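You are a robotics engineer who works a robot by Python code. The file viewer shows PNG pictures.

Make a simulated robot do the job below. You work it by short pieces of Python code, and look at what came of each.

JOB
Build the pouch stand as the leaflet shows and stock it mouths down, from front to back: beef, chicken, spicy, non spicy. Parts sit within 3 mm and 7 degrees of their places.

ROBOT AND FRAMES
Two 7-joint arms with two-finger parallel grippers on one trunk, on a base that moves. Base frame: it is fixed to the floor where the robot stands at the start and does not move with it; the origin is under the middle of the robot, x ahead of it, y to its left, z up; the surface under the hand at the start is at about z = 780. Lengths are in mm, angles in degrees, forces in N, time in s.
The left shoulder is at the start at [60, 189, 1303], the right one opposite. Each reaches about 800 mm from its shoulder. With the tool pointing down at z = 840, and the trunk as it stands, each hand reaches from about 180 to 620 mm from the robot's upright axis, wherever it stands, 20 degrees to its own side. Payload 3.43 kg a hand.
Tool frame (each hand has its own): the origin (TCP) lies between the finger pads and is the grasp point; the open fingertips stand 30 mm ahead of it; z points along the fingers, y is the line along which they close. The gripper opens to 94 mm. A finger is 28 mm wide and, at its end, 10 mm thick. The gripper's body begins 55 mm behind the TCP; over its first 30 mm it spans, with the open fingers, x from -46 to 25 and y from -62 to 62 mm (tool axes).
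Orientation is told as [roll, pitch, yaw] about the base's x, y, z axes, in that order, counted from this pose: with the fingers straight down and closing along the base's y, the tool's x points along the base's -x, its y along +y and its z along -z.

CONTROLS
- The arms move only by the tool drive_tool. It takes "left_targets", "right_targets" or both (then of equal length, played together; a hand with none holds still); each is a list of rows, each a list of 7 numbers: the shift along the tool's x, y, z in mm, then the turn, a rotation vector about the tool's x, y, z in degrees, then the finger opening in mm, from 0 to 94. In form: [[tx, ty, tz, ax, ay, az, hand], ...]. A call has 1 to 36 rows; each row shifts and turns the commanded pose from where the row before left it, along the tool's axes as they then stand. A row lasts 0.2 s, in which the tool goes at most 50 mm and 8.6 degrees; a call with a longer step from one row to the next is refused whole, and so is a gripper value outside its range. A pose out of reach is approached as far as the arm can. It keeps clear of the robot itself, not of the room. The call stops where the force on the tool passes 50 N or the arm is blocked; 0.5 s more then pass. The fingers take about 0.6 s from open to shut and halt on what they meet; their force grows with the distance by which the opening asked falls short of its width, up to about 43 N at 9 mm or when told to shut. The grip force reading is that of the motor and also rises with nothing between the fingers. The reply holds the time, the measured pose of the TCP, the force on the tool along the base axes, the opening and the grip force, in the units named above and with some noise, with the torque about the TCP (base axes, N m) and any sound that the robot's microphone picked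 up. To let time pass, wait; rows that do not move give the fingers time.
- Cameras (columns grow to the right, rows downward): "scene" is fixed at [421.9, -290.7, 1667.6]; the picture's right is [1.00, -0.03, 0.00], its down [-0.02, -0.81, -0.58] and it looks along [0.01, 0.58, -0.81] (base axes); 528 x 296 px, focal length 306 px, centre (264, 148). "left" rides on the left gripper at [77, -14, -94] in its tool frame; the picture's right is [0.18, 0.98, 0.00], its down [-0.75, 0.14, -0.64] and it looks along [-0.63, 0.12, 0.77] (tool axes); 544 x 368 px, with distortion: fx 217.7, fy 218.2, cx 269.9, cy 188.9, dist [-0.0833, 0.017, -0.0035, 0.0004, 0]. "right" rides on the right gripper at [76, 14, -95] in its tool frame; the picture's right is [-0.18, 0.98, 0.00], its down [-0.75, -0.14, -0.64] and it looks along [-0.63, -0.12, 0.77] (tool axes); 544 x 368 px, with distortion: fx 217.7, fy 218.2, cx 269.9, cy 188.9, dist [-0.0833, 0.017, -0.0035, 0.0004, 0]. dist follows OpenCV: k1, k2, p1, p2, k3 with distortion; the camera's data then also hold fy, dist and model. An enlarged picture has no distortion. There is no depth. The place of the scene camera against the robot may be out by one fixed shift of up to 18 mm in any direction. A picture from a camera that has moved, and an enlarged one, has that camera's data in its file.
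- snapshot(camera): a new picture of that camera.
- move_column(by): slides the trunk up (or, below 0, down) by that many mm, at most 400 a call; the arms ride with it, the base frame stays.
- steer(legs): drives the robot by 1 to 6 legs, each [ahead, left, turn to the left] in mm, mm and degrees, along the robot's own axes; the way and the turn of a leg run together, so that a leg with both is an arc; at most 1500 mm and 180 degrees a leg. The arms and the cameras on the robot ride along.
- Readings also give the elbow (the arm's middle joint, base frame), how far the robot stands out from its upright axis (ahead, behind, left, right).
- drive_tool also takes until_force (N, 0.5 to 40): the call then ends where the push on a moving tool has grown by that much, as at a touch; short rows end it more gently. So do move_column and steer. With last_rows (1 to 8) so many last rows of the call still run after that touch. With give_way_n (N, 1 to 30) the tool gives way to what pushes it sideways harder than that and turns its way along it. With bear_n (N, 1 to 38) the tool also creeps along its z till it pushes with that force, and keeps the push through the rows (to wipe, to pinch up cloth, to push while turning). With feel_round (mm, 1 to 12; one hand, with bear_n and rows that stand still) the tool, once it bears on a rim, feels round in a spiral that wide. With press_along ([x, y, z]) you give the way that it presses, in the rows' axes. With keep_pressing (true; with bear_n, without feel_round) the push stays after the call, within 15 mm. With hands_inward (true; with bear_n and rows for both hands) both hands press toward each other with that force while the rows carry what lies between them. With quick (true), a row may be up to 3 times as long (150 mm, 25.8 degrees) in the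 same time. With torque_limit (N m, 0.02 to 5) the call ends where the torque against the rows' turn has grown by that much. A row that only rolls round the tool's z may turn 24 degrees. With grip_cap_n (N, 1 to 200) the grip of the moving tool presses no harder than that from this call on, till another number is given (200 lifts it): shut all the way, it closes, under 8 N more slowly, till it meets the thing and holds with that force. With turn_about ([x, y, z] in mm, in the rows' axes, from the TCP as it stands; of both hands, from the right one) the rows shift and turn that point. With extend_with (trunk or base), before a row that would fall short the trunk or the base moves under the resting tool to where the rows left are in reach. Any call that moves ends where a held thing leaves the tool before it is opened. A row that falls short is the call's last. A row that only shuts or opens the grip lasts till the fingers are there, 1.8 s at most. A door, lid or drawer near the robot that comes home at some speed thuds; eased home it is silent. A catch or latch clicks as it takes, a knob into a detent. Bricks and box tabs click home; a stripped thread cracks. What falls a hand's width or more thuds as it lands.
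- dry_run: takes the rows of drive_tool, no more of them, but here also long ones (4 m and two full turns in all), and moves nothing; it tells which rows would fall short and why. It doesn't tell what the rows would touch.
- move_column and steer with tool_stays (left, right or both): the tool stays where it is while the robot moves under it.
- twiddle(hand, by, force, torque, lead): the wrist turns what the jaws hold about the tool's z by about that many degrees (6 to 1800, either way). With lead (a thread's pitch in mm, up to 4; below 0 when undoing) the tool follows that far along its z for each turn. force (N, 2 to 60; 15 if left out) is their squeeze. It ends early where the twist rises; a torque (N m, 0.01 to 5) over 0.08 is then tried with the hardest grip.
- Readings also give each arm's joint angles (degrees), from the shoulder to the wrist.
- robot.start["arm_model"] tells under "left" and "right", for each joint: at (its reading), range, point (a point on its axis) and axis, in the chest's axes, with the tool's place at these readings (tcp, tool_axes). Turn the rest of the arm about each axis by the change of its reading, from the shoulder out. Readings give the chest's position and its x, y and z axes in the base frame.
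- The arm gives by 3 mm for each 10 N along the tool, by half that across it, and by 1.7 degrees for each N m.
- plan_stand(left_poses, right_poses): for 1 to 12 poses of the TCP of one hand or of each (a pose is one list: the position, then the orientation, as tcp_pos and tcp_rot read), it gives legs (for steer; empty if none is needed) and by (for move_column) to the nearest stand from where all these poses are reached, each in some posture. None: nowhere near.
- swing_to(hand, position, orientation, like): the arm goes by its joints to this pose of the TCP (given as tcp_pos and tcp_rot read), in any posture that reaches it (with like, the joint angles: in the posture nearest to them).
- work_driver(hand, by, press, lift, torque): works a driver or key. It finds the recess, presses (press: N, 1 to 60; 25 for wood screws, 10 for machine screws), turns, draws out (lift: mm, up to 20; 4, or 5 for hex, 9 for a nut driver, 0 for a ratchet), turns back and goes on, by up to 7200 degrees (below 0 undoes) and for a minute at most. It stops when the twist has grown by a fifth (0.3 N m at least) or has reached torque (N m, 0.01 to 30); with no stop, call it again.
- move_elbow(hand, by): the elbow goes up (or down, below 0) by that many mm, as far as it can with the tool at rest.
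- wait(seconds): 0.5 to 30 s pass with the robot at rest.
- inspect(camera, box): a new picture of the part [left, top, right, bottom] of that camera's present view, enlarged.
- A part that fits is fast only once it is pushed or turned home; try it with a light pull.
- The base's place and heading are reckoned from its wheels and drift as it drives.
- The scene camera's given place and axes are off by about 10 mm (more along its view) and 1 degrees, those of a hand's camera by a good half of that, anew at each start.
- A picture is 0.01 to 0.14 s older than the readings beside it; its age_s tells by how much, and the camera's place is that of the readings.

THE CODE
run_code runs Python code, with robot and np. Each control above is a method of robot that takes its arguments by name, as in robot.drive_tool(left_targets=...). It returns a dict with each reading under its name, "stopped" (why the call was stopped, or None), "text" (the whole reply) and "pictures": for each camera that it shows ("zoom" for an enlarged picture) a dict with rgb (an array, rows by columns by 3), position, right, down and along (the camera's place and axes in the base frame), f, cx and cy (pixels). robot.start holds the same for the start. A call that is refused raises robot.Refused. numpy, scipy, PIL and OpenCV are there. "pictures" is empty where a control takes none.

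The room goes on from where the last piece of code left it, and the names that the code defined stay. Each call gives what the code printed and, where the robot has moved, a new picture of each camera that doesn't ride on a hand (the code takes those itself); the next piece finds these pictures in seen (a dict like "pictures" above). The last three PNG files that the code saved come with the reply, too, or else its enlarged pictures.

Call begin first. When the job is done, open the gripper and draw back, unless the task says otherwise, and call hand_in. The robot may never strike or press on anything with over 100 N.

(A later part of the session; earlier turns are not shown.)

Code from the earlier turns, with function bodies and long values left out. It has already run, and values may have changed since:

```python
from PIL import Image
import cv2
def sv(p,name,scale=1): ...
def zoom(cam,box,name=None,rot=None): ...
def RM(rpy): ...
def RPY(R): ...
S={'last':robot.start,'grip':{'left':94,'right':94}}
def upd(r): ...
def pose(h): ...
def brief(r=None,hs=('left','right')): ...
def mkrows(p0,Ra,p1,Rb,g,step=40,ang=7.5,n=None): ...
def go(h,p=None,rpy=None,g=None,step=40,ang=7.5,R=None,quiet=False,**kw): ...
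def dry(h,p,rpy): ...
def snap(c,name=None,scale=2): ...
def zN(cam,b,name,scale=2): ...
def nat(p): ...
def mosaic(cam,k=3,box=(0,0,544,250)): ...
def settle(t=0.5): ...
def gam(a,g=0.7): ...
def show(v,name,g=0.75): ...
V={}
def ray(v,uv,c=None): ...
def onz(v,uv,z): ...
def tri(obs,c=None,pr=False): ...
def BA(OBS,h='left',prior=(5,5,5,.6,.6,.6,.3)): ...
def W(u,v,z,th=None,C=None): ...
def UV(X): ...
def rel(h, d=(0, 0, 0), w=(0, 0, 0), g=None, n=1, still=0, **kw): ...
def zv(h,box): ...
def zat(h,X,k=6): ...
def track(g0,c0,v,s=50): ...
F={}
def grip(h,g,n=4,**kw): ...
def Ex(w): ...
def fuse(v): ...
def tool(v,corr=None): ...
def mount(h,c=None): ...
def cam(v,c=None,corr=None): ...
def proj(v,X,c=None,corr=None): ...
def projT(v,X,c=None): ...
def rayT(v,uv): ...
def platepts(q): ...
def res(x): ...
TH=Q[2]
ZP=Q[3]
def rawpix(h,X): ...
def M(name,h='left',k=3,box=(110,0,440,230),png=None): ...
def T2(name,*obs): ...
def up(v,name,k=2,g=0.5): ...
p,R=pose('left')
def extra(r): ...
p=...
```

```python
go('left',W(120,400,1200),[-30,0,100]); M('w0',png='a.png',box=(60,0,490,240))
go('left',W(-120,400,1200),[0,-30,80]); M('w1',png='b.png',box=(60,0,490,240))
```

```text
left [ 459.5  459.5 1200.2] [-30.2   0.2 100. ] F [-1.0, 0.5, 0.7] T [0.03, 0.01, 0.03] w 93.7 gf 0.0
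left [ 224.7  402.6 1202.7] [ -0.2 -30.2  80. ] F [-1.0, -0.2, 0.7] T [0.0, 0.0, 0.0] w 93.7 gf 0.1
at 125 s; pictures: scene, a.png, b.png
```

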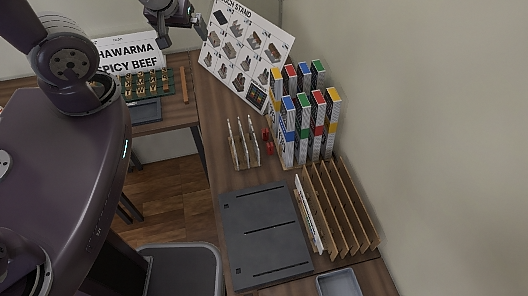

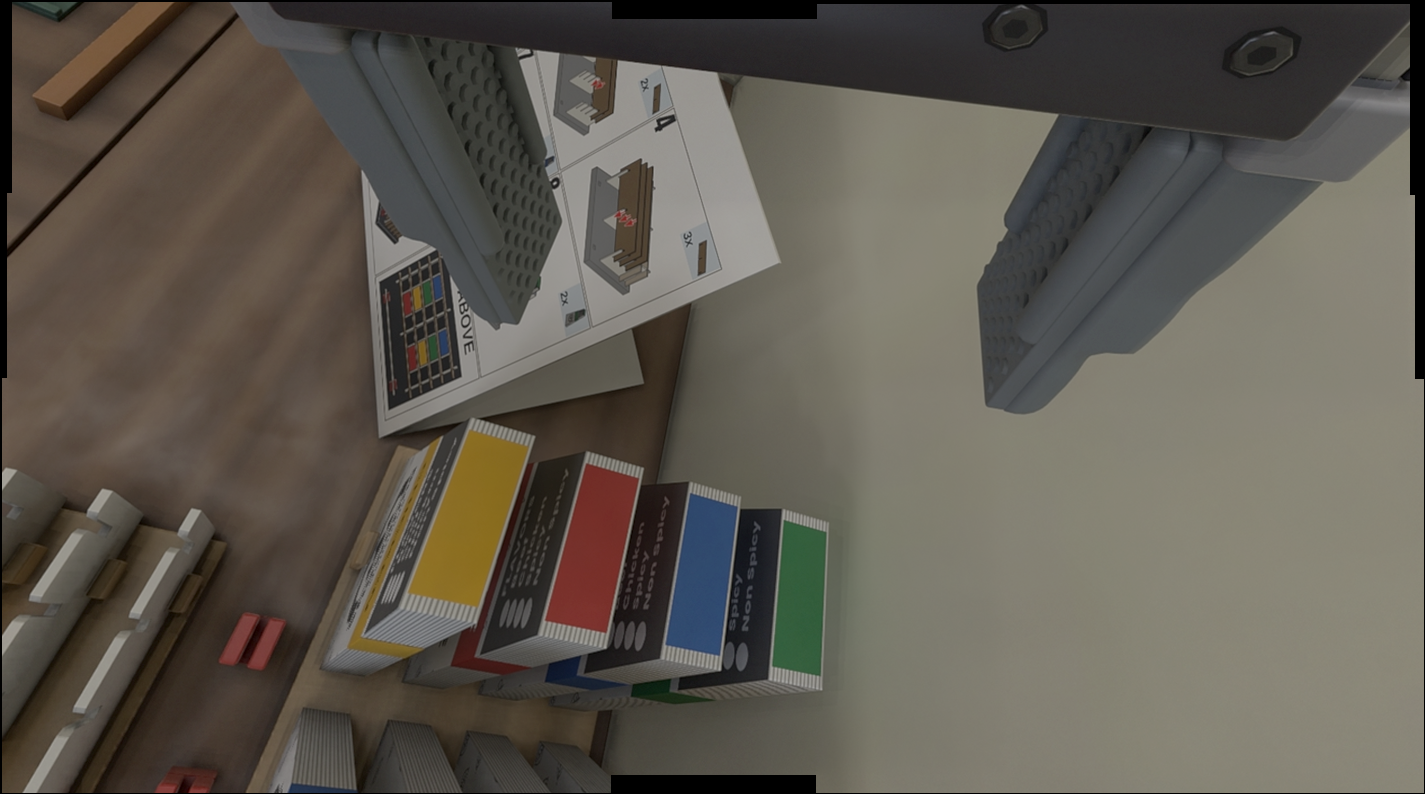

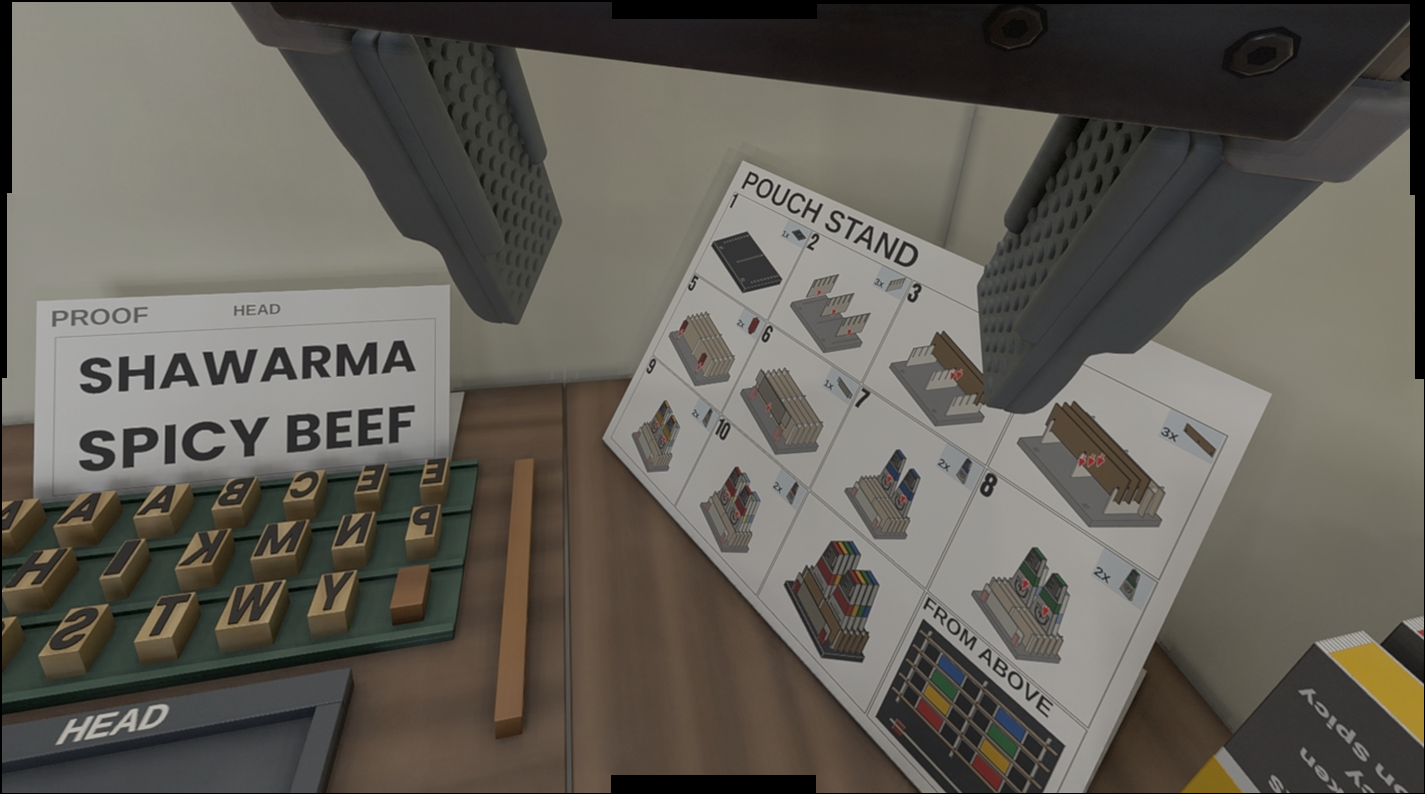

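```python
go('left',W(130,400,1220),[0,-35,103]); M('w2',png='a.png',box=(60,0,490,240))
```

```text
left [ 467.7  458.8 1216.7] [ -0.1 -35.  102.7] F [0.5, -0.3, 0.0] T [-0.01, -0.03, 0.02] w 93.7 gf 0.0
['left hand out of reach, approached as far as the arm can: row 7 (row 7: joint 6 at its end (1 is at the shoulder); short by 3.0 mm and 0.0 degrees)']
at 128 s; pictures: scene, a.png
```

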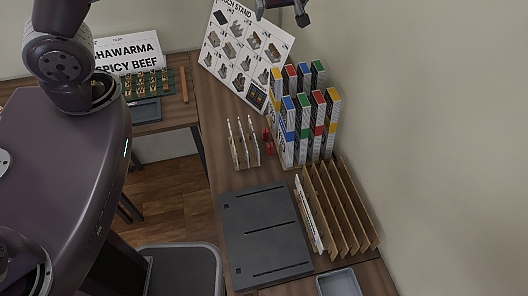

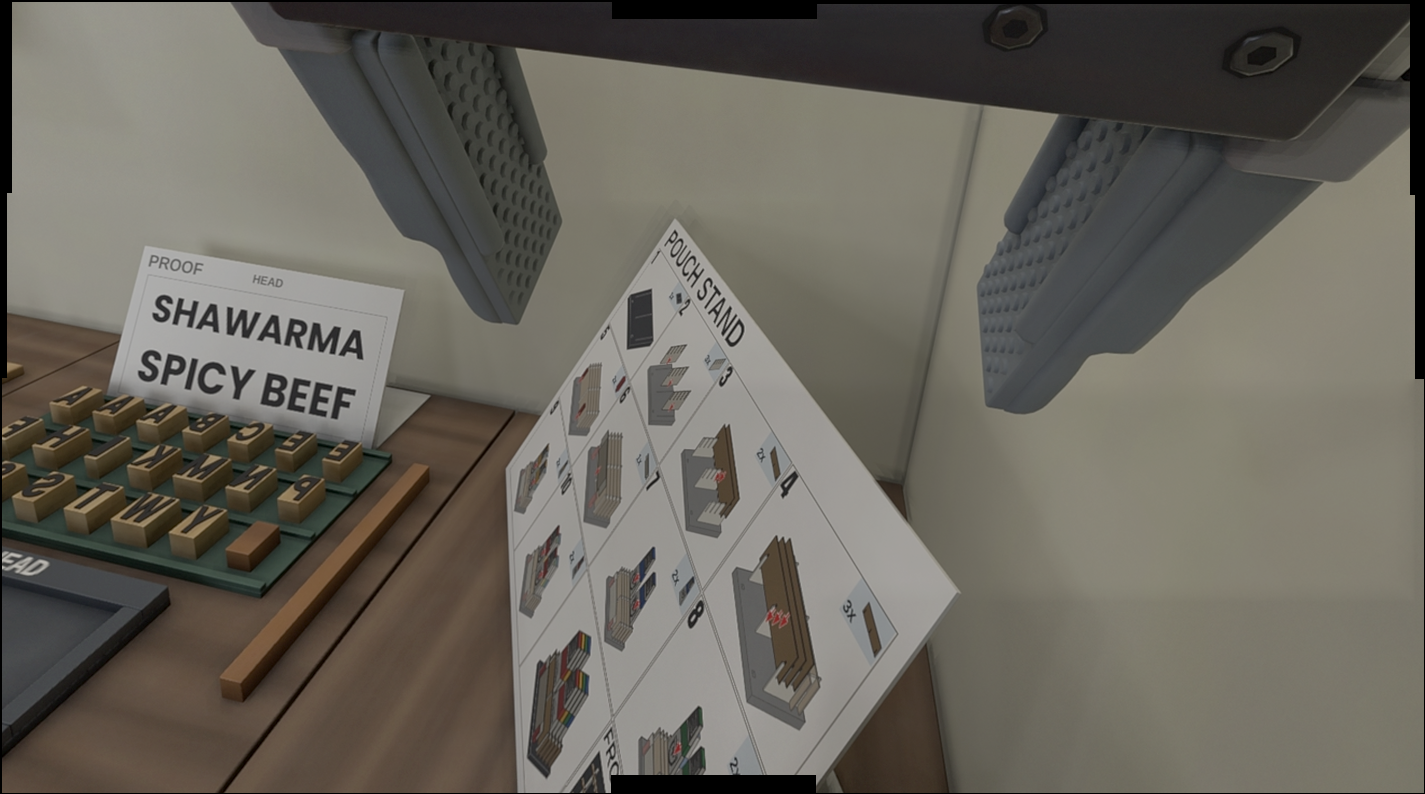

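```python
A=[];b=[]
for k,uvs in [('w1',[(975,108),(947,245)]),('w2',[(980,108),(904,480)])]:
    for uv in uvs:
        p,d=ray(V[k],uv); n=np.array([-d[1],d[0]]); n/=np.linalg.norm(n); A.append(n); b.append(n@p[:2])
X=np.linalg.lstsq(np.array(A),np.array(b),rcond=None)[0]; print(UV(np.r_[X,0]),np.array(A)@X-b)
print([np.round(UV(onz(V['w2'],uv,780)),1) for uv in [(903,486),(948,790),(515,410)]])
go('left',W(0,300,1150),[0,0,103])
go('left',W(-48,291,1000),[0,0,103])
print(S['last']['left_elbow'],S['last']['left_joint angles'],S['last']['chest position'])
```

```text
[284.63238837 901.58724502   0.        ] [-1.84463577  1.80372469 -1.50453539  1.54574865]
[array([284.8, 894.5, 780. ]), array([283.2, 614.7, 780. ]), array([-147.6,  895.9,  780. ])]
left [ 364.1  335.4 1151.2] [ -0.2  -0.1 103.1] F [0.4, 0.0, -0.6] T [0.0, 0.03, 0.0] w 93.7 gf 0.0
left [319.6 313.9 998. ] [  0.4   0.1 102.6] F [0.0, 0.0, 0.0] T [-0.03, -0.04, -0.01] w 93.7 gf 0.0
[279.2, 298.5, 1476.6] [25.7, 32.3, 33.8, 112.0, 0.6, 2.3, 76.5] [1.7, 0.8, 1306.6]
at 131 s; pictures: scene
```

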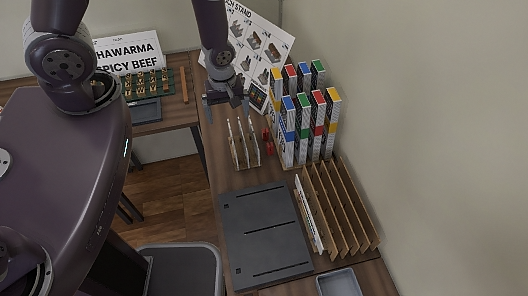

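```python
go('left',W(-20,60,1000),[0,0,103],quiet=True)
go('left',W(-20,-60,1050),[0,0,90],g=14); settle()
def szoom(X,k=3,name=None,sc=2):
    p0=robot.start['pictures']['scene']
    d=np.asarray(X)-p0['position']; c=np.array([264+306.2*(d@p0['right'])/(d@p0['along']),148+306.2*(d@p0['down'])/(d@p0['along'])])
    w,h=528/k,296/k; x0=np.clip(c[0]-w/2,0,528-w); y0=np.clip(c[1]-h/2,0,296-h)
    p=robot.inspect(camera='scene',box=[int(x0),int(y0),int(x0+w),int(y0+h)])['pictures']['zoom']
    if name: up(p,name,sc,0.7)
    return p
ps=szoom(pose('left')[0]+[0,0,90],2.2,'a.png')
print(ps['f'],ps['cx'],ps['cy'])
for uv in [(470,65),(1475,185),(1500,168),(1660,5),(430,5)]:
    t,d=rayT(V['b0'],uv); print(uv,[np.round(t+d*(x-t[0])/d[0],1).tolist() for x in (15,20,25)])
```

```text
left [ 426.4  -20.7 1049.8] [ 0.  -0.2 90.3] F [-0.3, -0.2, -0.2] T [0.0, 0.01, -0.04] w 13.6 gf 0.1
673.6 268.4 46.8
(470, 65) [[15.0, 57.4, -47.2], [20.0, 51.4, -51.6], [25.0, 45.4, -56.1]]
(1475, 185) [[15.0, -54.0, -48.0], [20.0, -49.7, -52.4], [25.0, -45.4, -56.8]]
(1500, 168) [[15.0, -54.7, -50.6], [20.0, -50.3, -54.7], [25.0, -46.0, -58.9]]
(1660, 5) [[15.0, -54.8, -68.1], [20.0, -50.5, -70.7], [25.0, -46.1, -73.2]]
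(430, 5) [[15.0, 57.7, -55.2], [20.0, 51.7, -58.9], [25.0, 45.7, -62.6]]
at 135 s; pictures: scene, a.png
```

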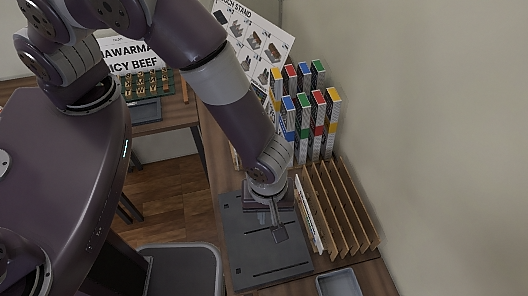

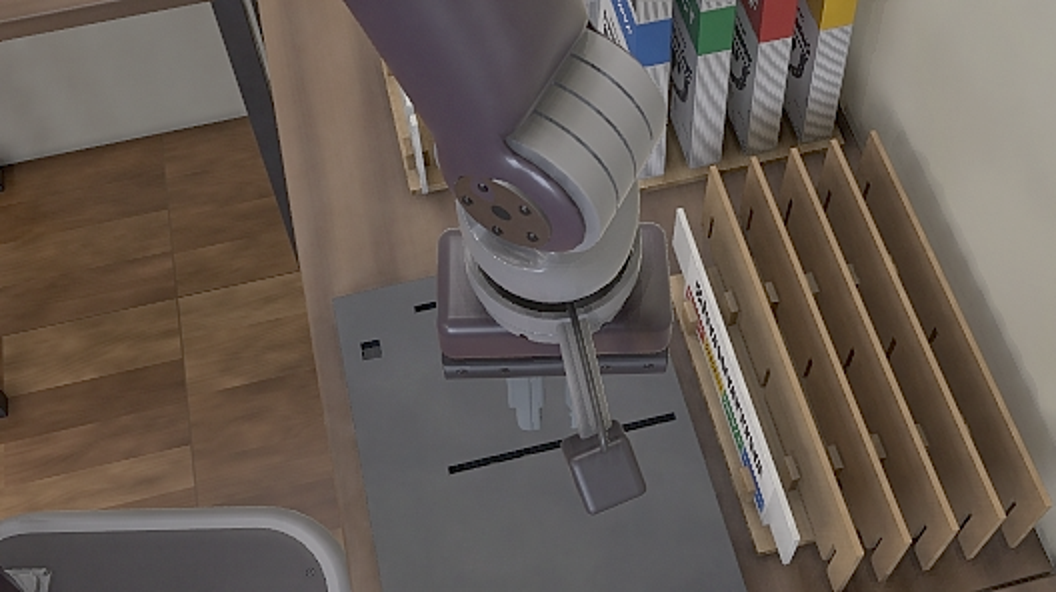

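```python
def boxseg(u0,u1,v0,v1,z0,z1,fn=W):
    P=[fn(u,v,z) for u in (u0,u1) for v in (v0,v1) for z in (z0,z1)]
    return [(P[i],P[j]) for i in range(8) for j in range(i+1,8) if bin(i^j).count('1')==1]
def overlay(v,name,segs=(),tsegs=(),k=1,g=0.6,crop=None):
    a=gam(v['rgb'],g); a=cv2.resize(a,None,fx=k,fy=k,interpolation=cv2.INTER_CUBIC) if k!=1 else a.copy()
    for sg,fn,col in [(segs,proj,(0,255,0)),(tsegs,projT,(255,0,255))]:
        for A,B in sg:
            n=max(2,int(np.linalg.norm(np.array(A)-B)/1.0)); pts=fn(v,np.linspace(A,B,n))*k-0.5
            for q in pts:
                if 0<=q[0]<a.shape[1]-1 and 0<=q[1]<a.shape[0]-1: a[int(round(q[1])),int(round(q[0]))]=col
    if crop: a=a[crop[1]:crop[3],crop[0]:crop[2]]
    Image.fromarray(a).save(name)
def where(h='left',v=None):
    p,R=pose(h) if v is None else tool(v)
    return np.round(UV(p),1),np.round(RPY(R),2)
Y0=TH; Y1=TH+90
go('left',W(-48.2,285,960),[0,0,Y1],g=16)
go('left',W(-48.2,285,915),[0,0,Y1],until_force=5)
v=M('t',box=(170,0,380,200),k=3); print(where(v=v))
overlay(v,'a.png',boxseg(-50.2,-46.2,216.7,365.7,789.7,878.6),k=1.5)
```

```text
left [321.7 309.6 958.8] [  0.    0.  102.5] F [0.0, -1.0, 0.5] T [0.02, -0.03, -0.02] w 15.5 gf 0.0
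left [320.2 308.1 915. ] [  0.1   0.  103. ] F [-0.9, -1.5, 0.3] T [-0.01, -0.01, -0.01] w 15.5 gf 0.1
(array([-48.6, 285.6, 915.6]), array([  0.12,  -0.02, 102.97]))
at 140 s; pictures: scene, a.png
```

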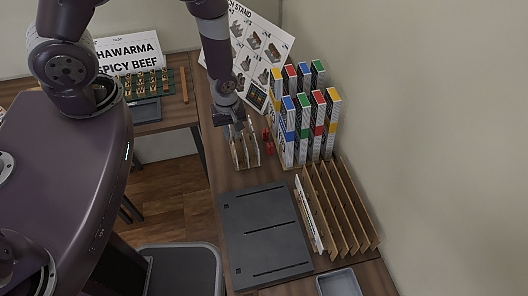

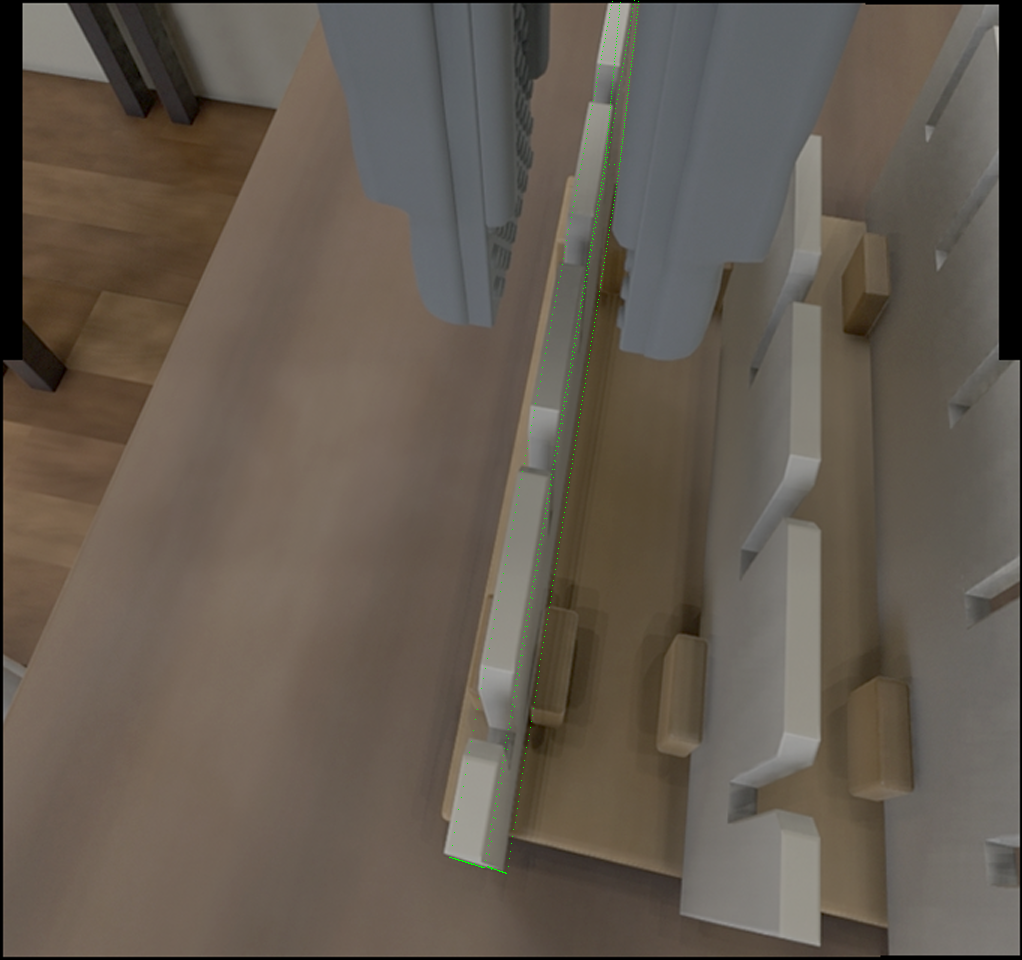

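```python
r=rel('left',W(-0.2,0,0)-W(0,0,0)+[0,0,-59],n=12,until_force=5); brief(r,['left'])
r=grip('left',6,3); brief(r,['left'])
r=grip('left',0,4); brief(r,['left'])
r=rel('left',(0,0,25),n=8,until_force=10); brief(r,['left'])
if not r['stopped']:
    r=rel('left',(0,0,85),n=5); brief(r,['left'])
v=M('t',box=(200,0,350,200),k=4); print(where(v=v))
TW=lambda x,y,z:np.array([x,y,z],float)
overlay(v,'a.png',tsegs=boxseg(-80,69,-2,2,-22,67,TW),k=1)
```

```text
left [321.8 309.2 857.1] [  0.1   0.  103. ] F [0.2, -0.5, -0.6] T [0.03, -0.03, -0.02] w 15.5 gf 0.1
left [321.4 309.1 857.4] [ -0.2  -0.1 103.1] F [0.2, 0.6, 0.0] T [-0.01, 0.0, 0.01] w 7.7 gf 10.9
left [321.3 309.1 857.4] [ -0.2  -0.1 103.1] F [0.4, -0.3, 0.4] T [0.01, -0.01, -0.01] w 7.7 gf 11.4
left [321.5 308.7 880.1] [ -0.4   0.2 103. ] F [-0.4, -0.2, 0.8] T [0.0, -0.01, 0.01] w 7.7 gf 11.5
left [321.7 308.5 965.5] [ -0.4   0.2 103. ] F [0.2, 0.8, -0.9] T [0.02, -0.01, -0.01] w 7.7 gf 10.7
(array([-47.6, 284.6, 965.4]), array([ -0.32,   0.17, 103.01]))
at 154 s; pictures: scene, a.png
```

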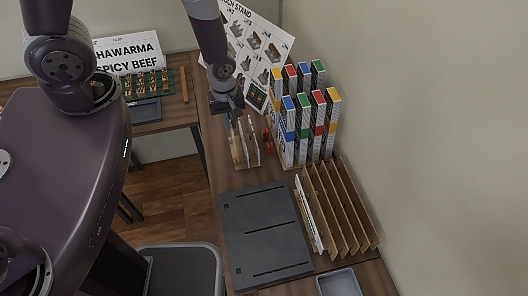

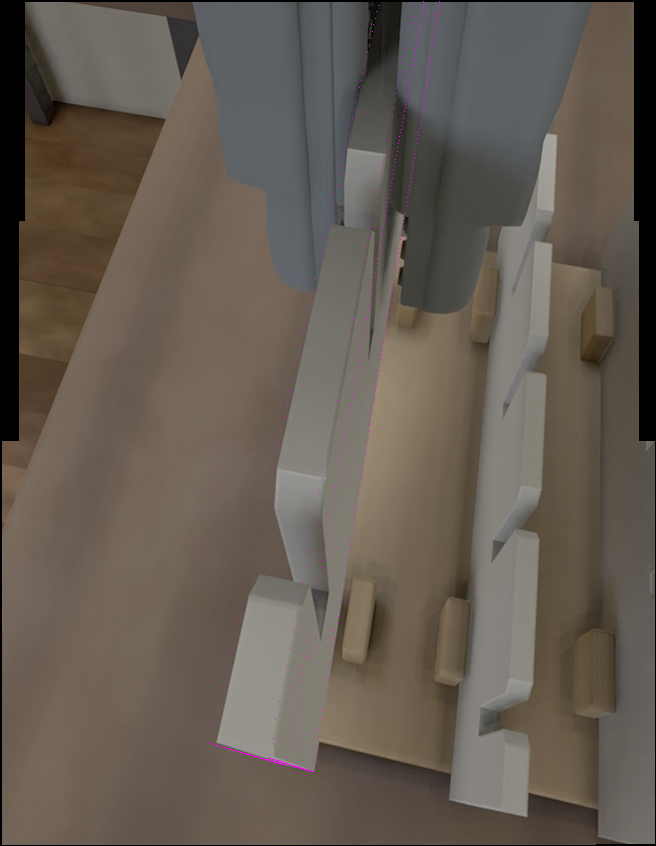

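```python
print(S['grip'])
r=grip('left',0,5); print(r['text'])
v=zv('left',[235,85,325,146]); up(v,'a.png',2,0.6)
```

```text
{'left': 0, 'right': 94}
t: 155.0
left_tcp_pos: [321.8, 308.6, 965.4]
left_tcp_rot: [-0.4, 0.2, 103.0]
left_ft_force: [-0.3, 0.0, -0.8]
left_mean force: [-0.17, 0.04, -0.29]
left_torque: [-0.02, 0.02, -0.04]
left_gripper_width: 7.7
left_gripper_force: 10.7
left_joint angles: [24.8, 21.3, 62.6, 89.2, 1.9, 6.6, 76.3]
left_elbow: [258.7, 281.2, 1432.4]
right_tcp_pos: [219.3, -381.0, 1151.9]
right_tcp_rot: [0.1, 0.1, 0.0]
right_ft_force: [-0.4, -0.1, 0.6]
right_mean force: [0.17, 0.16, -0.13]
right_torque: [0.01, -0.01, 0.05]
right_gripper_width: 94.1
right_gripper_force: 0.1
right_joint angles: [50.5, 5.1, 19.8, 132.4, -0.2, 22.7, -50.3]
right_elbow: [132.5, -278.6, 1593.8]
left joints allow a turn about the tool's z of: [250.0, -250.0]
trunk travel left (down, up): [-875.0, 115.0]
robot x, y, heading: [-1.6, -3.0, -0.1]
stands out: [374.0, 230.0, 357.0, 443.0]
chest position: [0.5, -0.5, 1305.7]
chest axes: [[1.0, 0.0, -0.0009], [0.0, 1.0, 0.0001], [0.0009, -0.0001, 1.0]]
stops so far: 1, the hardest at 74 N
at 155 s; pictures: scene, a.png
```

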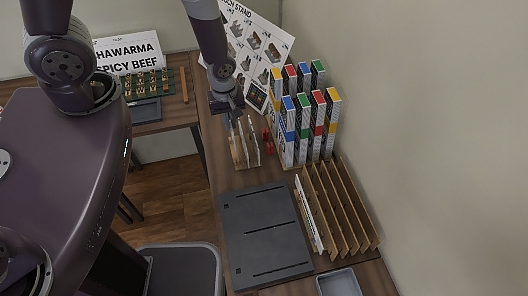

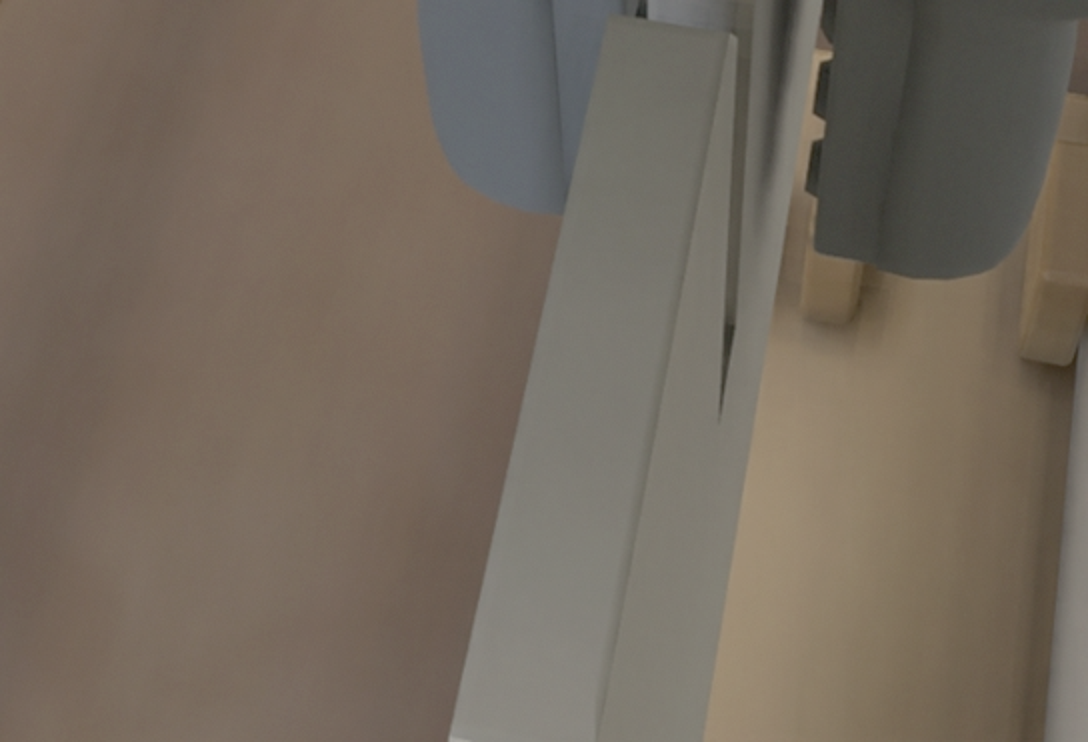

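```python
r=rel('left',(0,0,-85),n=5); brief(r,['left'])
r=rel('left',(0,0,-22),n=11,until_force=3); brief(r,['left'])
if not r['stopped']:
    r=grip('left',0,4,grip_cap_n=40); brief(r,['left'])
    r=grip('left',0,4,grip_cap_n=200); brief(r,['left'])
v=M('t',box=(200,0,350,200),k=4); print(where(v=v))
overlay(v,'a.png',tsegs=boxseg(-80,69,-2,2,-22,67,TW),k=1)
```

```text
left [322.6 310.1 881.5] [  0.1   0.  103.1] F [-0.1, -0.5, -0.4] T [-0.01, 0.01, 0.04] w 7.7 gf 11.5
left [321.4 310.  859.3] [  0.    0.1 103.1] F [0.1, 0.5, -0.7] T [0.0, -0.02, -0.03] w 7.7 gf 11.4
left [321.2 310.  859.2] [  0.1   0.1 103.1] F [0.2, -0.2, -0.8] T [-0.02, 0.0, 0.02] w 7.7 gf 11.6
left [321.2 310.  859.2] [  0.1   0.1 103.1] F [0.3, 0.1, -0.7] T [0.0, -0.02, -0.03] w 7.7 gf 11.9
(array([-47.8, 285.8, 859.7]), array([ -0.  ,   0.1 , 103.01]))
at 162 s; pictures: scene, a.png
```

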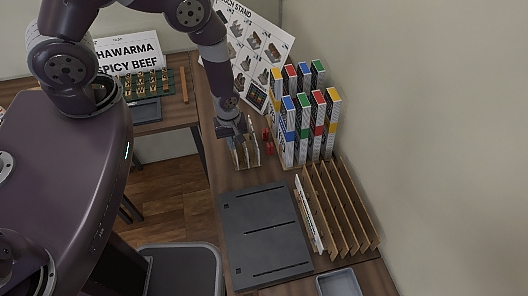

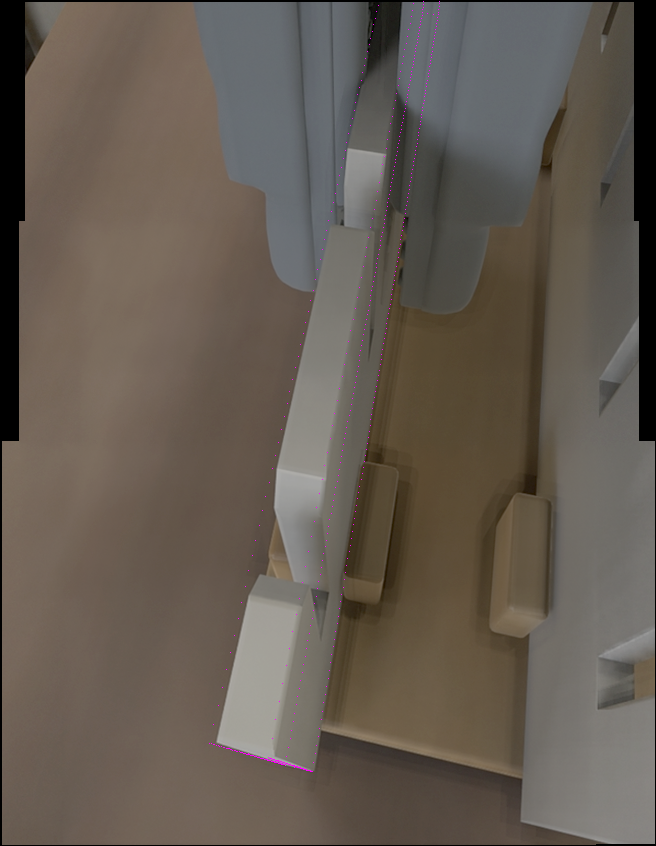

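```python
r=rel('left',(0,0,-1.5),n=2,still=1); brief(r,['left'])
r=grip('left',16,3); brief(r,['left'])
r=grip('left',0,5); brief(r,['left'])
r=grip('left',16,3); brief(r,['left'])
r=rel('left',(0,0,26),n=3); brief(r,['left'])
r=grip('left',0,5); brief(r,['left'])
v=M('t',box=(200,0,350,200),k=4); print(where(v=v))
overlay(v,'a.png',tsegs=boxseg(-80,69,-2,2,5,94,TW),k=1)
```

```text
left [323.  308.4 858.5] [  0.1   0.1 103.1] F [-0.4, -1.1, -0.2] T [-0.03, 0.01, -0.04] w 7.7 gf 12.0
left [321.3 308.6 858.9] [  0.2   0.1 103.1] F [-0.1, 1.4, -0.4] T [0.03, 0.0, 0.06] w 15.8 gf 0.1
left [321.1 308.6 859.1] [  0.2   0.1 103.1] F [-0.6, 0.1, 0.0] T [-0.01, -0.02, -0.01] w 7.3 gf 43.1
left [321.9 308.8 858.1] [  0.2   0.1 103.1] F [-0.4, 0.5, -0.2] T [-0.01, 0.03, 0.04] w 16.5 gf 0.1
left [321.9 308.3 883. ] [  0.2   0.  103.1] F [0.0, -0.3, -0.2] T [-0.04, -0.02, 0.02] w 16.5 gf 0.0
left [322.1 309.1 884.1] [  0.2   0.1 102.9] F [-0.2, -0.4, -0.3] T [-0.04, 0.02, 0.0] w 3.2 gf 43.1
(array([-47.1, 285.4, 884.2]), array([  0.22,   0.16, 102.85]))
at 169 s; pictures: scene, a.png
```

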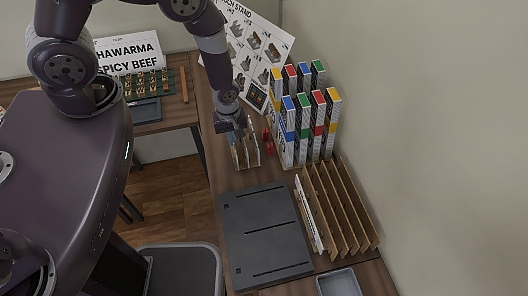

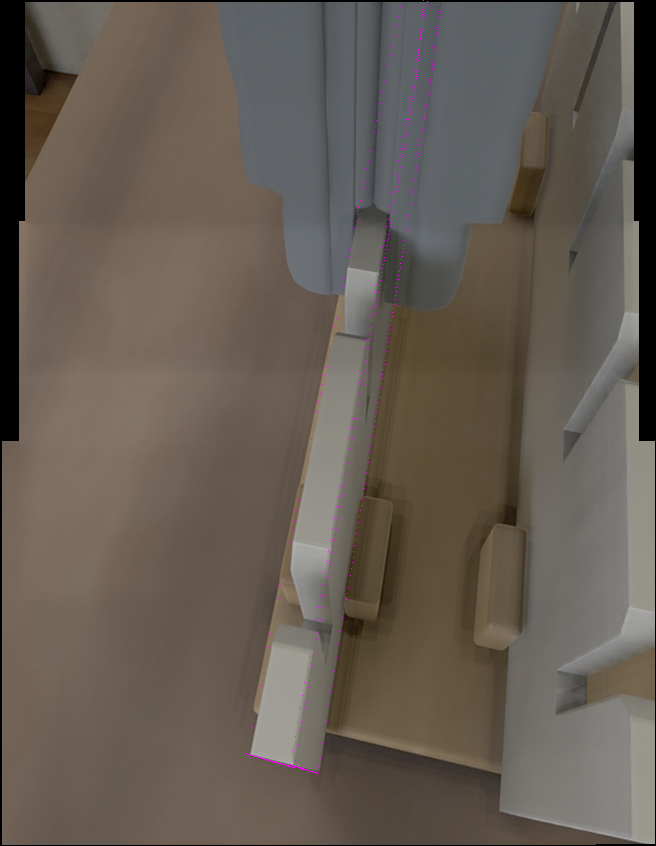

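```python
r=grip('left',16,3)
r=rel('left',(0,0,-32),n=8,until_force=5); brief(r,['left'])
r=grip('left',0,5); brief(r,['left'])
r=rel('left',(0,0,25),n=8,until_force=10); brief(r,['left'])
r=rel('left',(0,0,95),n=4); brief(r,['left'])
v=M('h1',box=(200,0,350,200),k=4); print(where(v=v))
overlay(v,'a.png',tsegs=boxseg(-80,69,-2,2,-26.5,62.5,TW),k=1)
go('left',W(-40,100,975),[0,0,Y1-30])
go('left',W(-6,-117,960),[0,0,Y0])
go('left',W(-6,-117,885),[0,-3,Y0],until_force=4)
v=M('t',box=(130,0,400,220),k=3); print(where(v=v))
def plateseg():
    s=[]
    for vv in (-117,0,117): s+=boxseg(-75.1,75.1,vv-2.35,vv+2.35,ZP,ZP)
    for vv in (-94.5,94.5): s+=boxseg(-109-6.35,-109+6.35,vv-6.35,vv+6.35,ZP,ZP)
    return s+boxseg(-128.5,84.4,-139,139,ZP,ZP)
overlay(v,'b.png',plateseg(),k=1.3)
```

```text
left [322.1 309.2 851.6] [ -0.2   0.2 102.9] F [0.5, -0.5, 0.1] T [0.02, -0.05, -0.01] w 16.1 gf 0.0
left [321.8 309.2 851.8] [ -0.2   0.2 102.9] F [0.5, -0.3, -0.8] T [-0.03, 0.0, 0.0] w 7.3 gf 42.8
left [321.3 309.1 877. ] [ -0.2   0.2 102.9] F [-0.4, 1.2, -0.5] T [-0.01, -0.02, -0.01] w 7.3 gf 43.1
left [321.9 307.9 971.3] [ -0.2   0.2 102.9] F [0.0, 0.2, -0.4] T [-0.02, 0.02, 0.0] w 7.3 gf 42.2
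(array([-47.3, 284.1, 971.4]), array([ -0.21,   0.21, 102.92]))
left [370.6 130.5 975. ] [ 0.3 -0.3 73.4] F [-0.1, 0.5, -0.6] T [-0.03, 0.0, 0.01] w 7.3 gf 42.9
left [450.4 -75.  961.6] [-0.5  0.  12.6] F [0.4, 0.5, 0.2] T [0.01, -0.02, 0.01] w 7.3 gf 43.4
left [454.1 -73.9 884.3] [ 0.2 -3.  12.7] F [-0.1, 0.2, -0.7] T [-0.01, 0.01, -0.04] w 7.3 gf 43.0
(array([  -4.4, -117.2,  883.8]), array([ 0.23, -3.  , 12.65]))
at 186 s; pictures: scene, a.png, b.png
```

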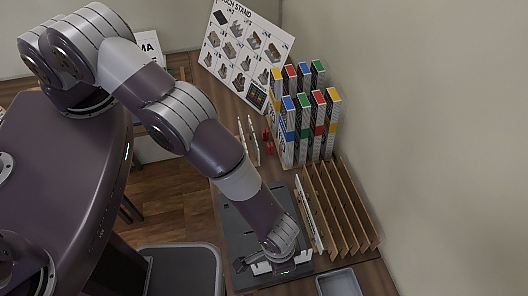

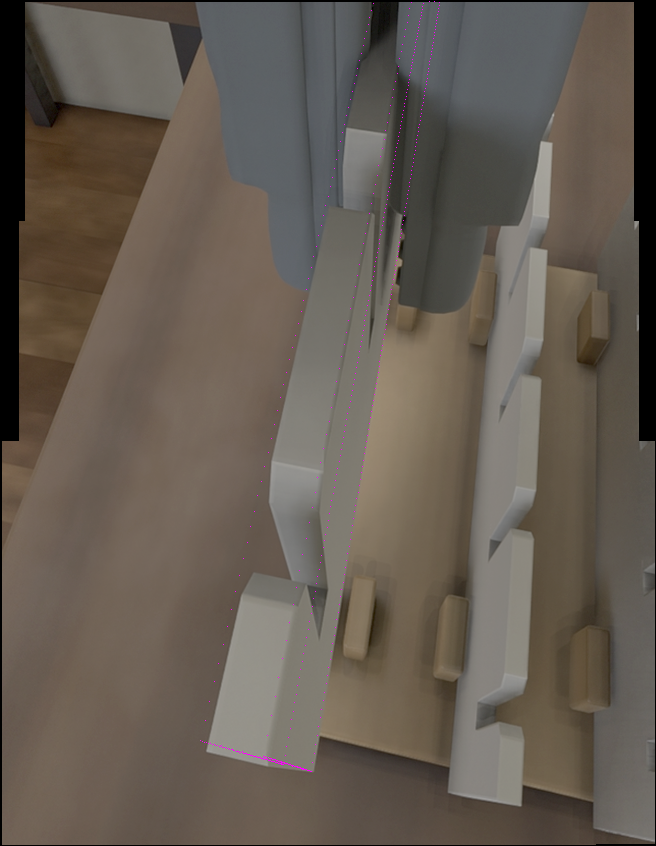

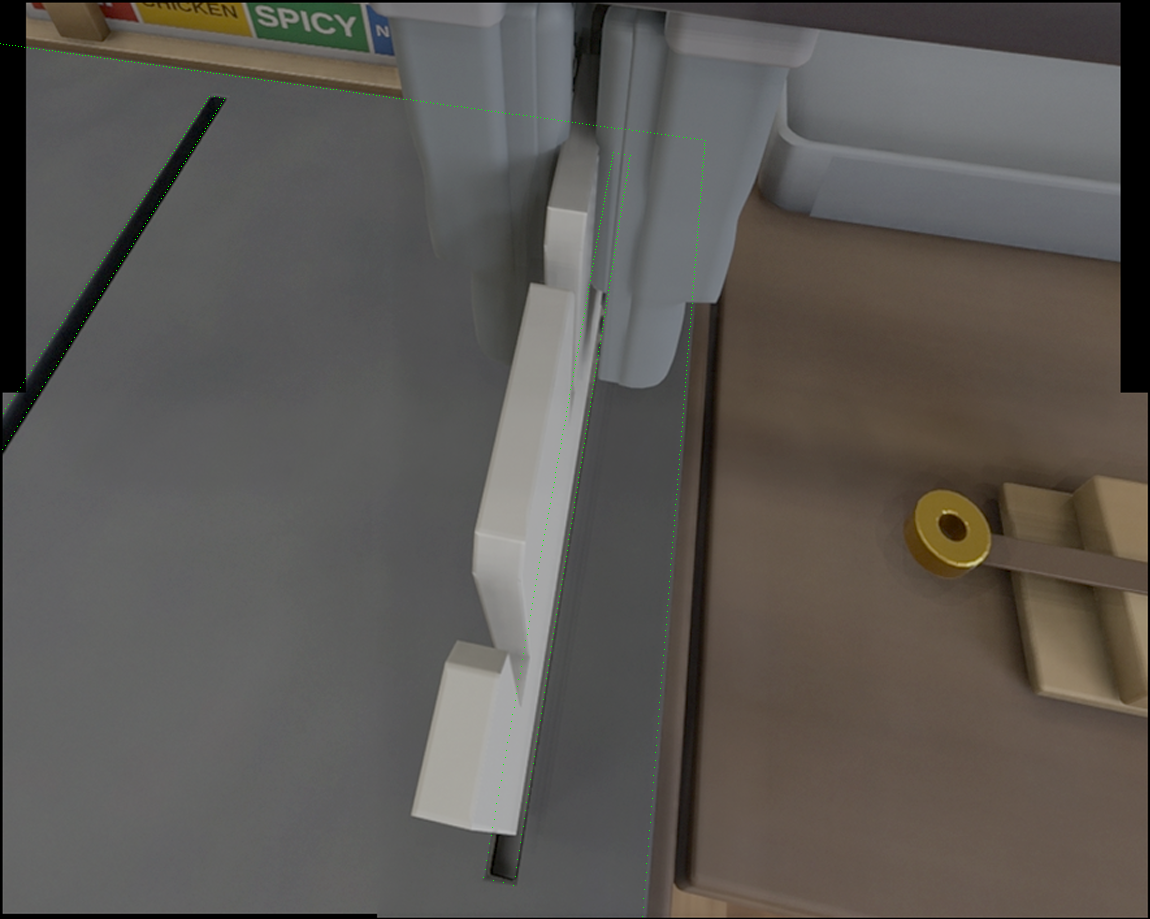

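```python
def dW(du,dv,dz): return W(du,dv,dz)-W(0,0,0)
for uv,z in [((207,752),-26.8),((268,765),-26.8),((313,771),62.1),((272,462),-26.8),((321,470),-26.8),((329,208),-26.8),((369,212),-26.8),((348,128),-26.8),((387,133),-26.8)]:
    t,d=rayT(V['h1'],uv); print(uv,np.round(t+d*(z-t[2])/d[2],2))
r=rel('left',dW(-1,0,-13),w=(0,0,0.25),n=6,still=2,until_force=3); brief(r,['left'])
CORN=np.array([69,0,62.1])
def tpt(P,v=None,h='left'):
    p,R=pose(h) if v is None else tool(v); return p+R@np.array(P,float)
def lookcorner(name='a.png',off=(-3,0,0)):
    v=zat('left',tpt(CORN+np.array(off)),6); V['t']=v
    print('corner',np.round(UV(tpt(CORN,v)),1),where(v=v)[1])
    overlay(v,name,plateseg(),tsegs=boxseg(CORN[0]-149,CORN[0],-2,2,CORN[2],CORN[2],TW),k=2,g=0.5); return v
lookcorner();
```

```text
(207, 752) [ 69.44   1.42 -26.8 ]
(268, 765) [ 69.35  -2.41 -26.8 ]
(313, 771) [68.92 -2.22 62.1 ]
(272, 462) [ 52.57   1.52 -26.8 ]
(321, 470) [ 52.43  -2.14 -26.8 ]
(329, 208) [ 31.06   1.63 -26.8 ]
(369, 212) [ 30.8   -1.94 -26.8 ]
(348, 128) [ 22.25   1.58 -26.8 ]
(387, 133) [ 22.13  -2.17 -26.8 ]
left [453.1 -74.7 870.6] [ 0.1 -3.  13.1] F [0.1, -0.1, -0.5] T [-0.01, 0.01, 0.01] w 7.3 gf 43.3
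corner [ -70.5 -117.4  805.6] [ 0.14 -3.   13.11]
at 188 s; pictures: scene, a.png
```

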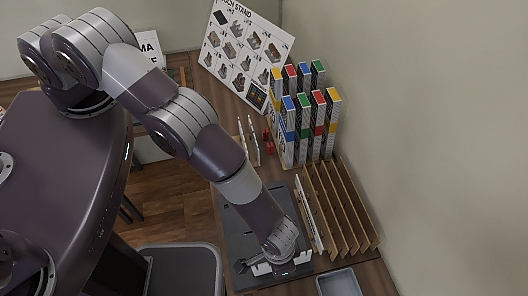

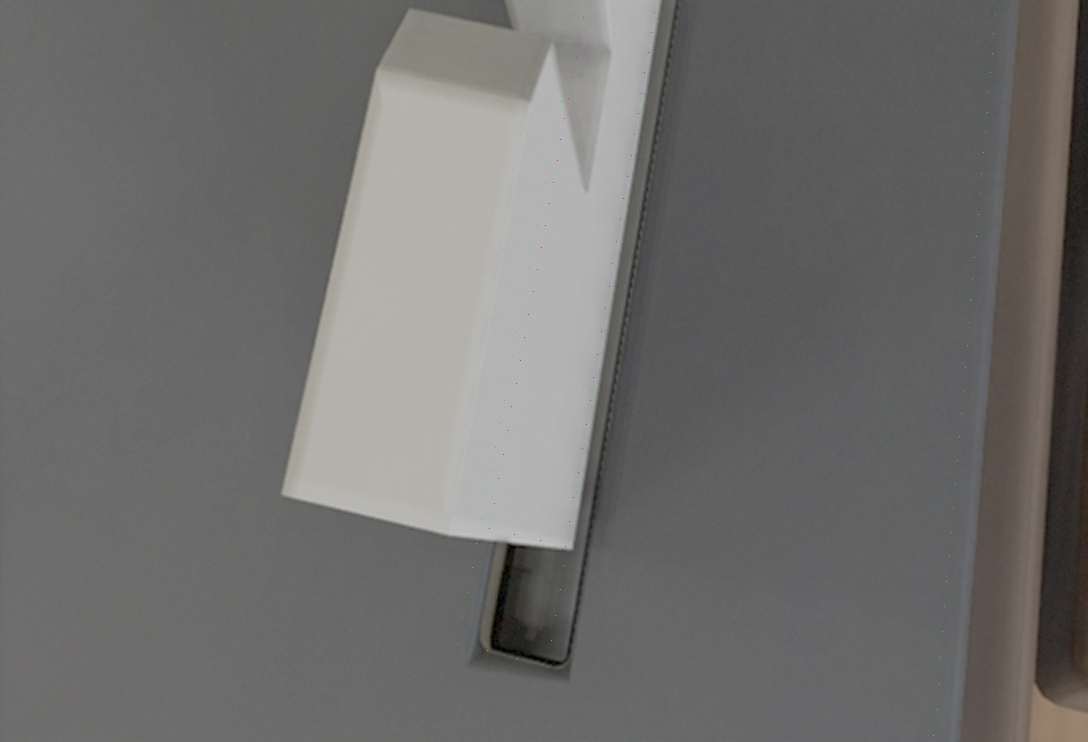

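```python
r=rel('left',dW(0,-0.85,0),w=(0,0,-0.45),n=2,still=3); brief(r,['left'])
lookcorner();
```

```text
left [453.5 -74.6 871.2] [ 0.4 -2.9 12.6] F [-0.3, -0.4, -0.1] T [0.0, 0.01, -0.02] w 7.3 gf 43.4
corner [ -71.2 -116.7  806.1] [ 0.37 -2.86 12.58]
at 189 s; pictures: scene, a.png
```

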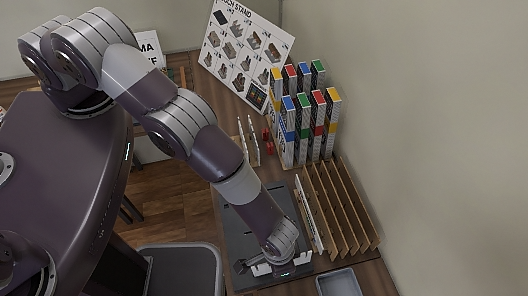

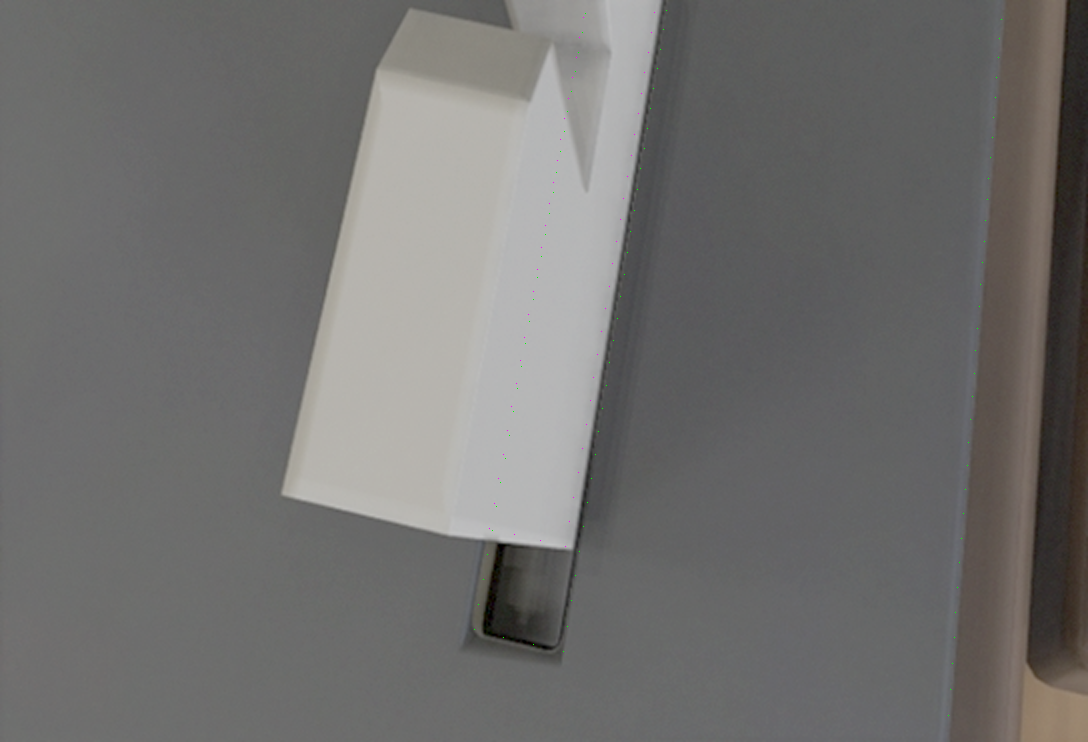

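```python
def mf(r,h='left'):
    f=np.array(r.get(h+'_mean force',r[h+'_ft_force'])); t=np.array(r[h+'_torque']); Rz=Ex([0,0,-TH])
    p=UV(r[h+'_tcp_pos'])
    print('uvz',np.round(p,1),'rot',r[h+'_tcp_rot'],'F',np.round(Rz@f,1),'T',np.round(Rz@t,2),'w',r[h+'_gripper_width'],'gf',r[h+'_gripper_force'],('STOP '+r['stopped'][:70]) if r['stopped'] else '')
    return Rz@f,Rz@t
for i in range(4):
    r=rel('left',(0,0,-1.6),n=1,still=3); f,t=mf(r)
    if f[2]>1.2: break
lookcorner();
```

```text
uvz [  -6.1 -117.3  869.5] rot [0.4, -2.9, 12.6] F [-0.3  0.  -0.2] T [0.   0.   0.04] w 7.3 gf 43.0 
uvz [  -5.3 -117.   867.6] rot [0.4, -2.9, 12.6] F [-0.1  0.1 -0.8] T [0.   0.02 0.01] w 7.3 gf 42.7 
uvz [  -5.5 -116.9  866.5] rot [0.4, -2.9, 12.6] F [ 0.  -0.1 -0.5] T [-0.02  0.02 -0.01] w 7.3 gf 43.2 
uvz [  -6.1 -117.2  865.8] rot [0.4, -2.9, 12.6] F [-0.1 -0.4 -0.3] T [-0.02  0.    0.03] w 7.3 gf 42.8 
corner [ -71.6 -116.7  799.7] [ 0.31 -2.87 12.58]
at 193 s; pictures: scene, a.png
```

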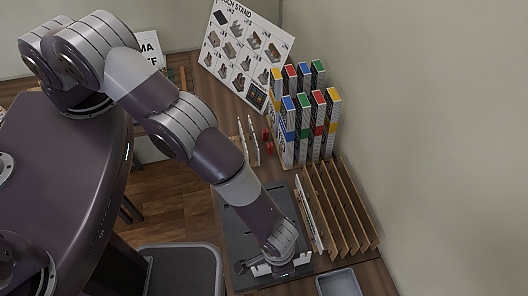

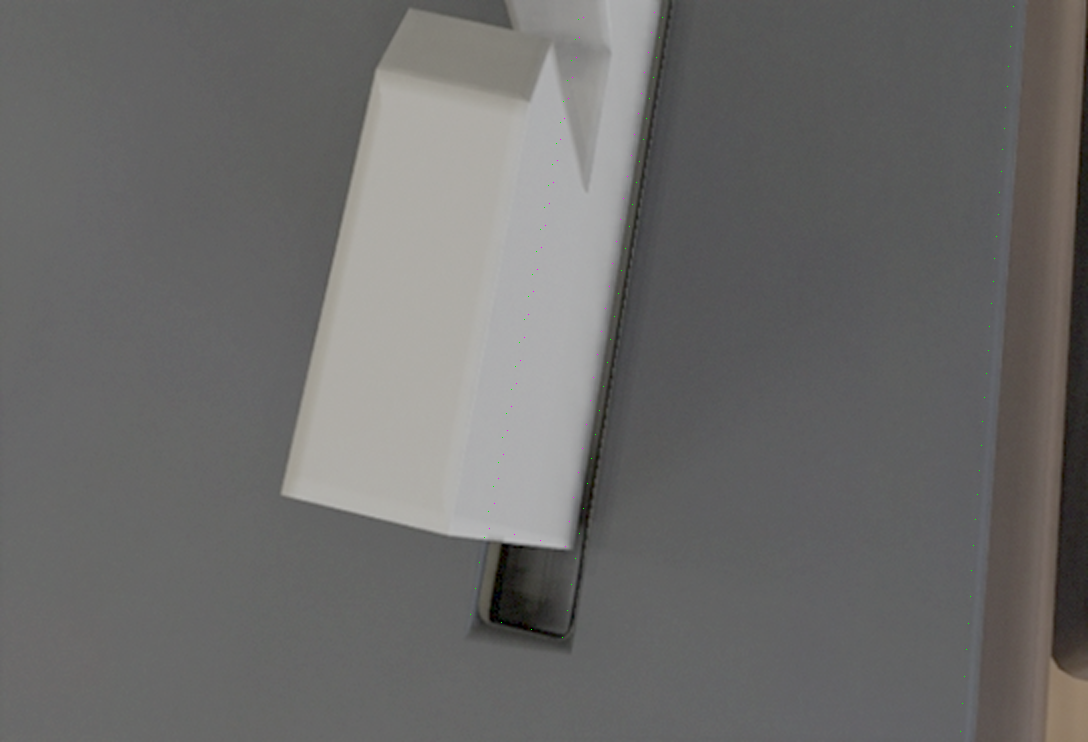

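```python
def relp(h,d=(0,0,0),w=(0,0,0),piv=(0,0,0),n=2,still=3,**kw):
    # d,w in plate axes; piv in tool axes
    p,R=pose(h); Rz=Ex([0,0,TH]); wb=Rz@np.array(w,float); a=R@np.array(piv,float)
    return rel(h,Rz@np.array(d,float)+a-Ex(wb)@a,wb,n=n,still=still,**kw)
r=relp('left',(-3.7,0,0),(0,1.2,0),CORN,n=4); mf(r)
lookcorner();
```

```text
uvz [  -7.6 -116.2  863.6] rot [0.2, -1.6, 12.5] F [-0.  -0.5 -0.5] T [-0.08  0.02  0.  ] w 7.3 gf 43.1 
corner [ -74.8 -116.3  799.6] [ 0.27 -1.66 12.52]
at 194 s; pictures: scene, a.png
```

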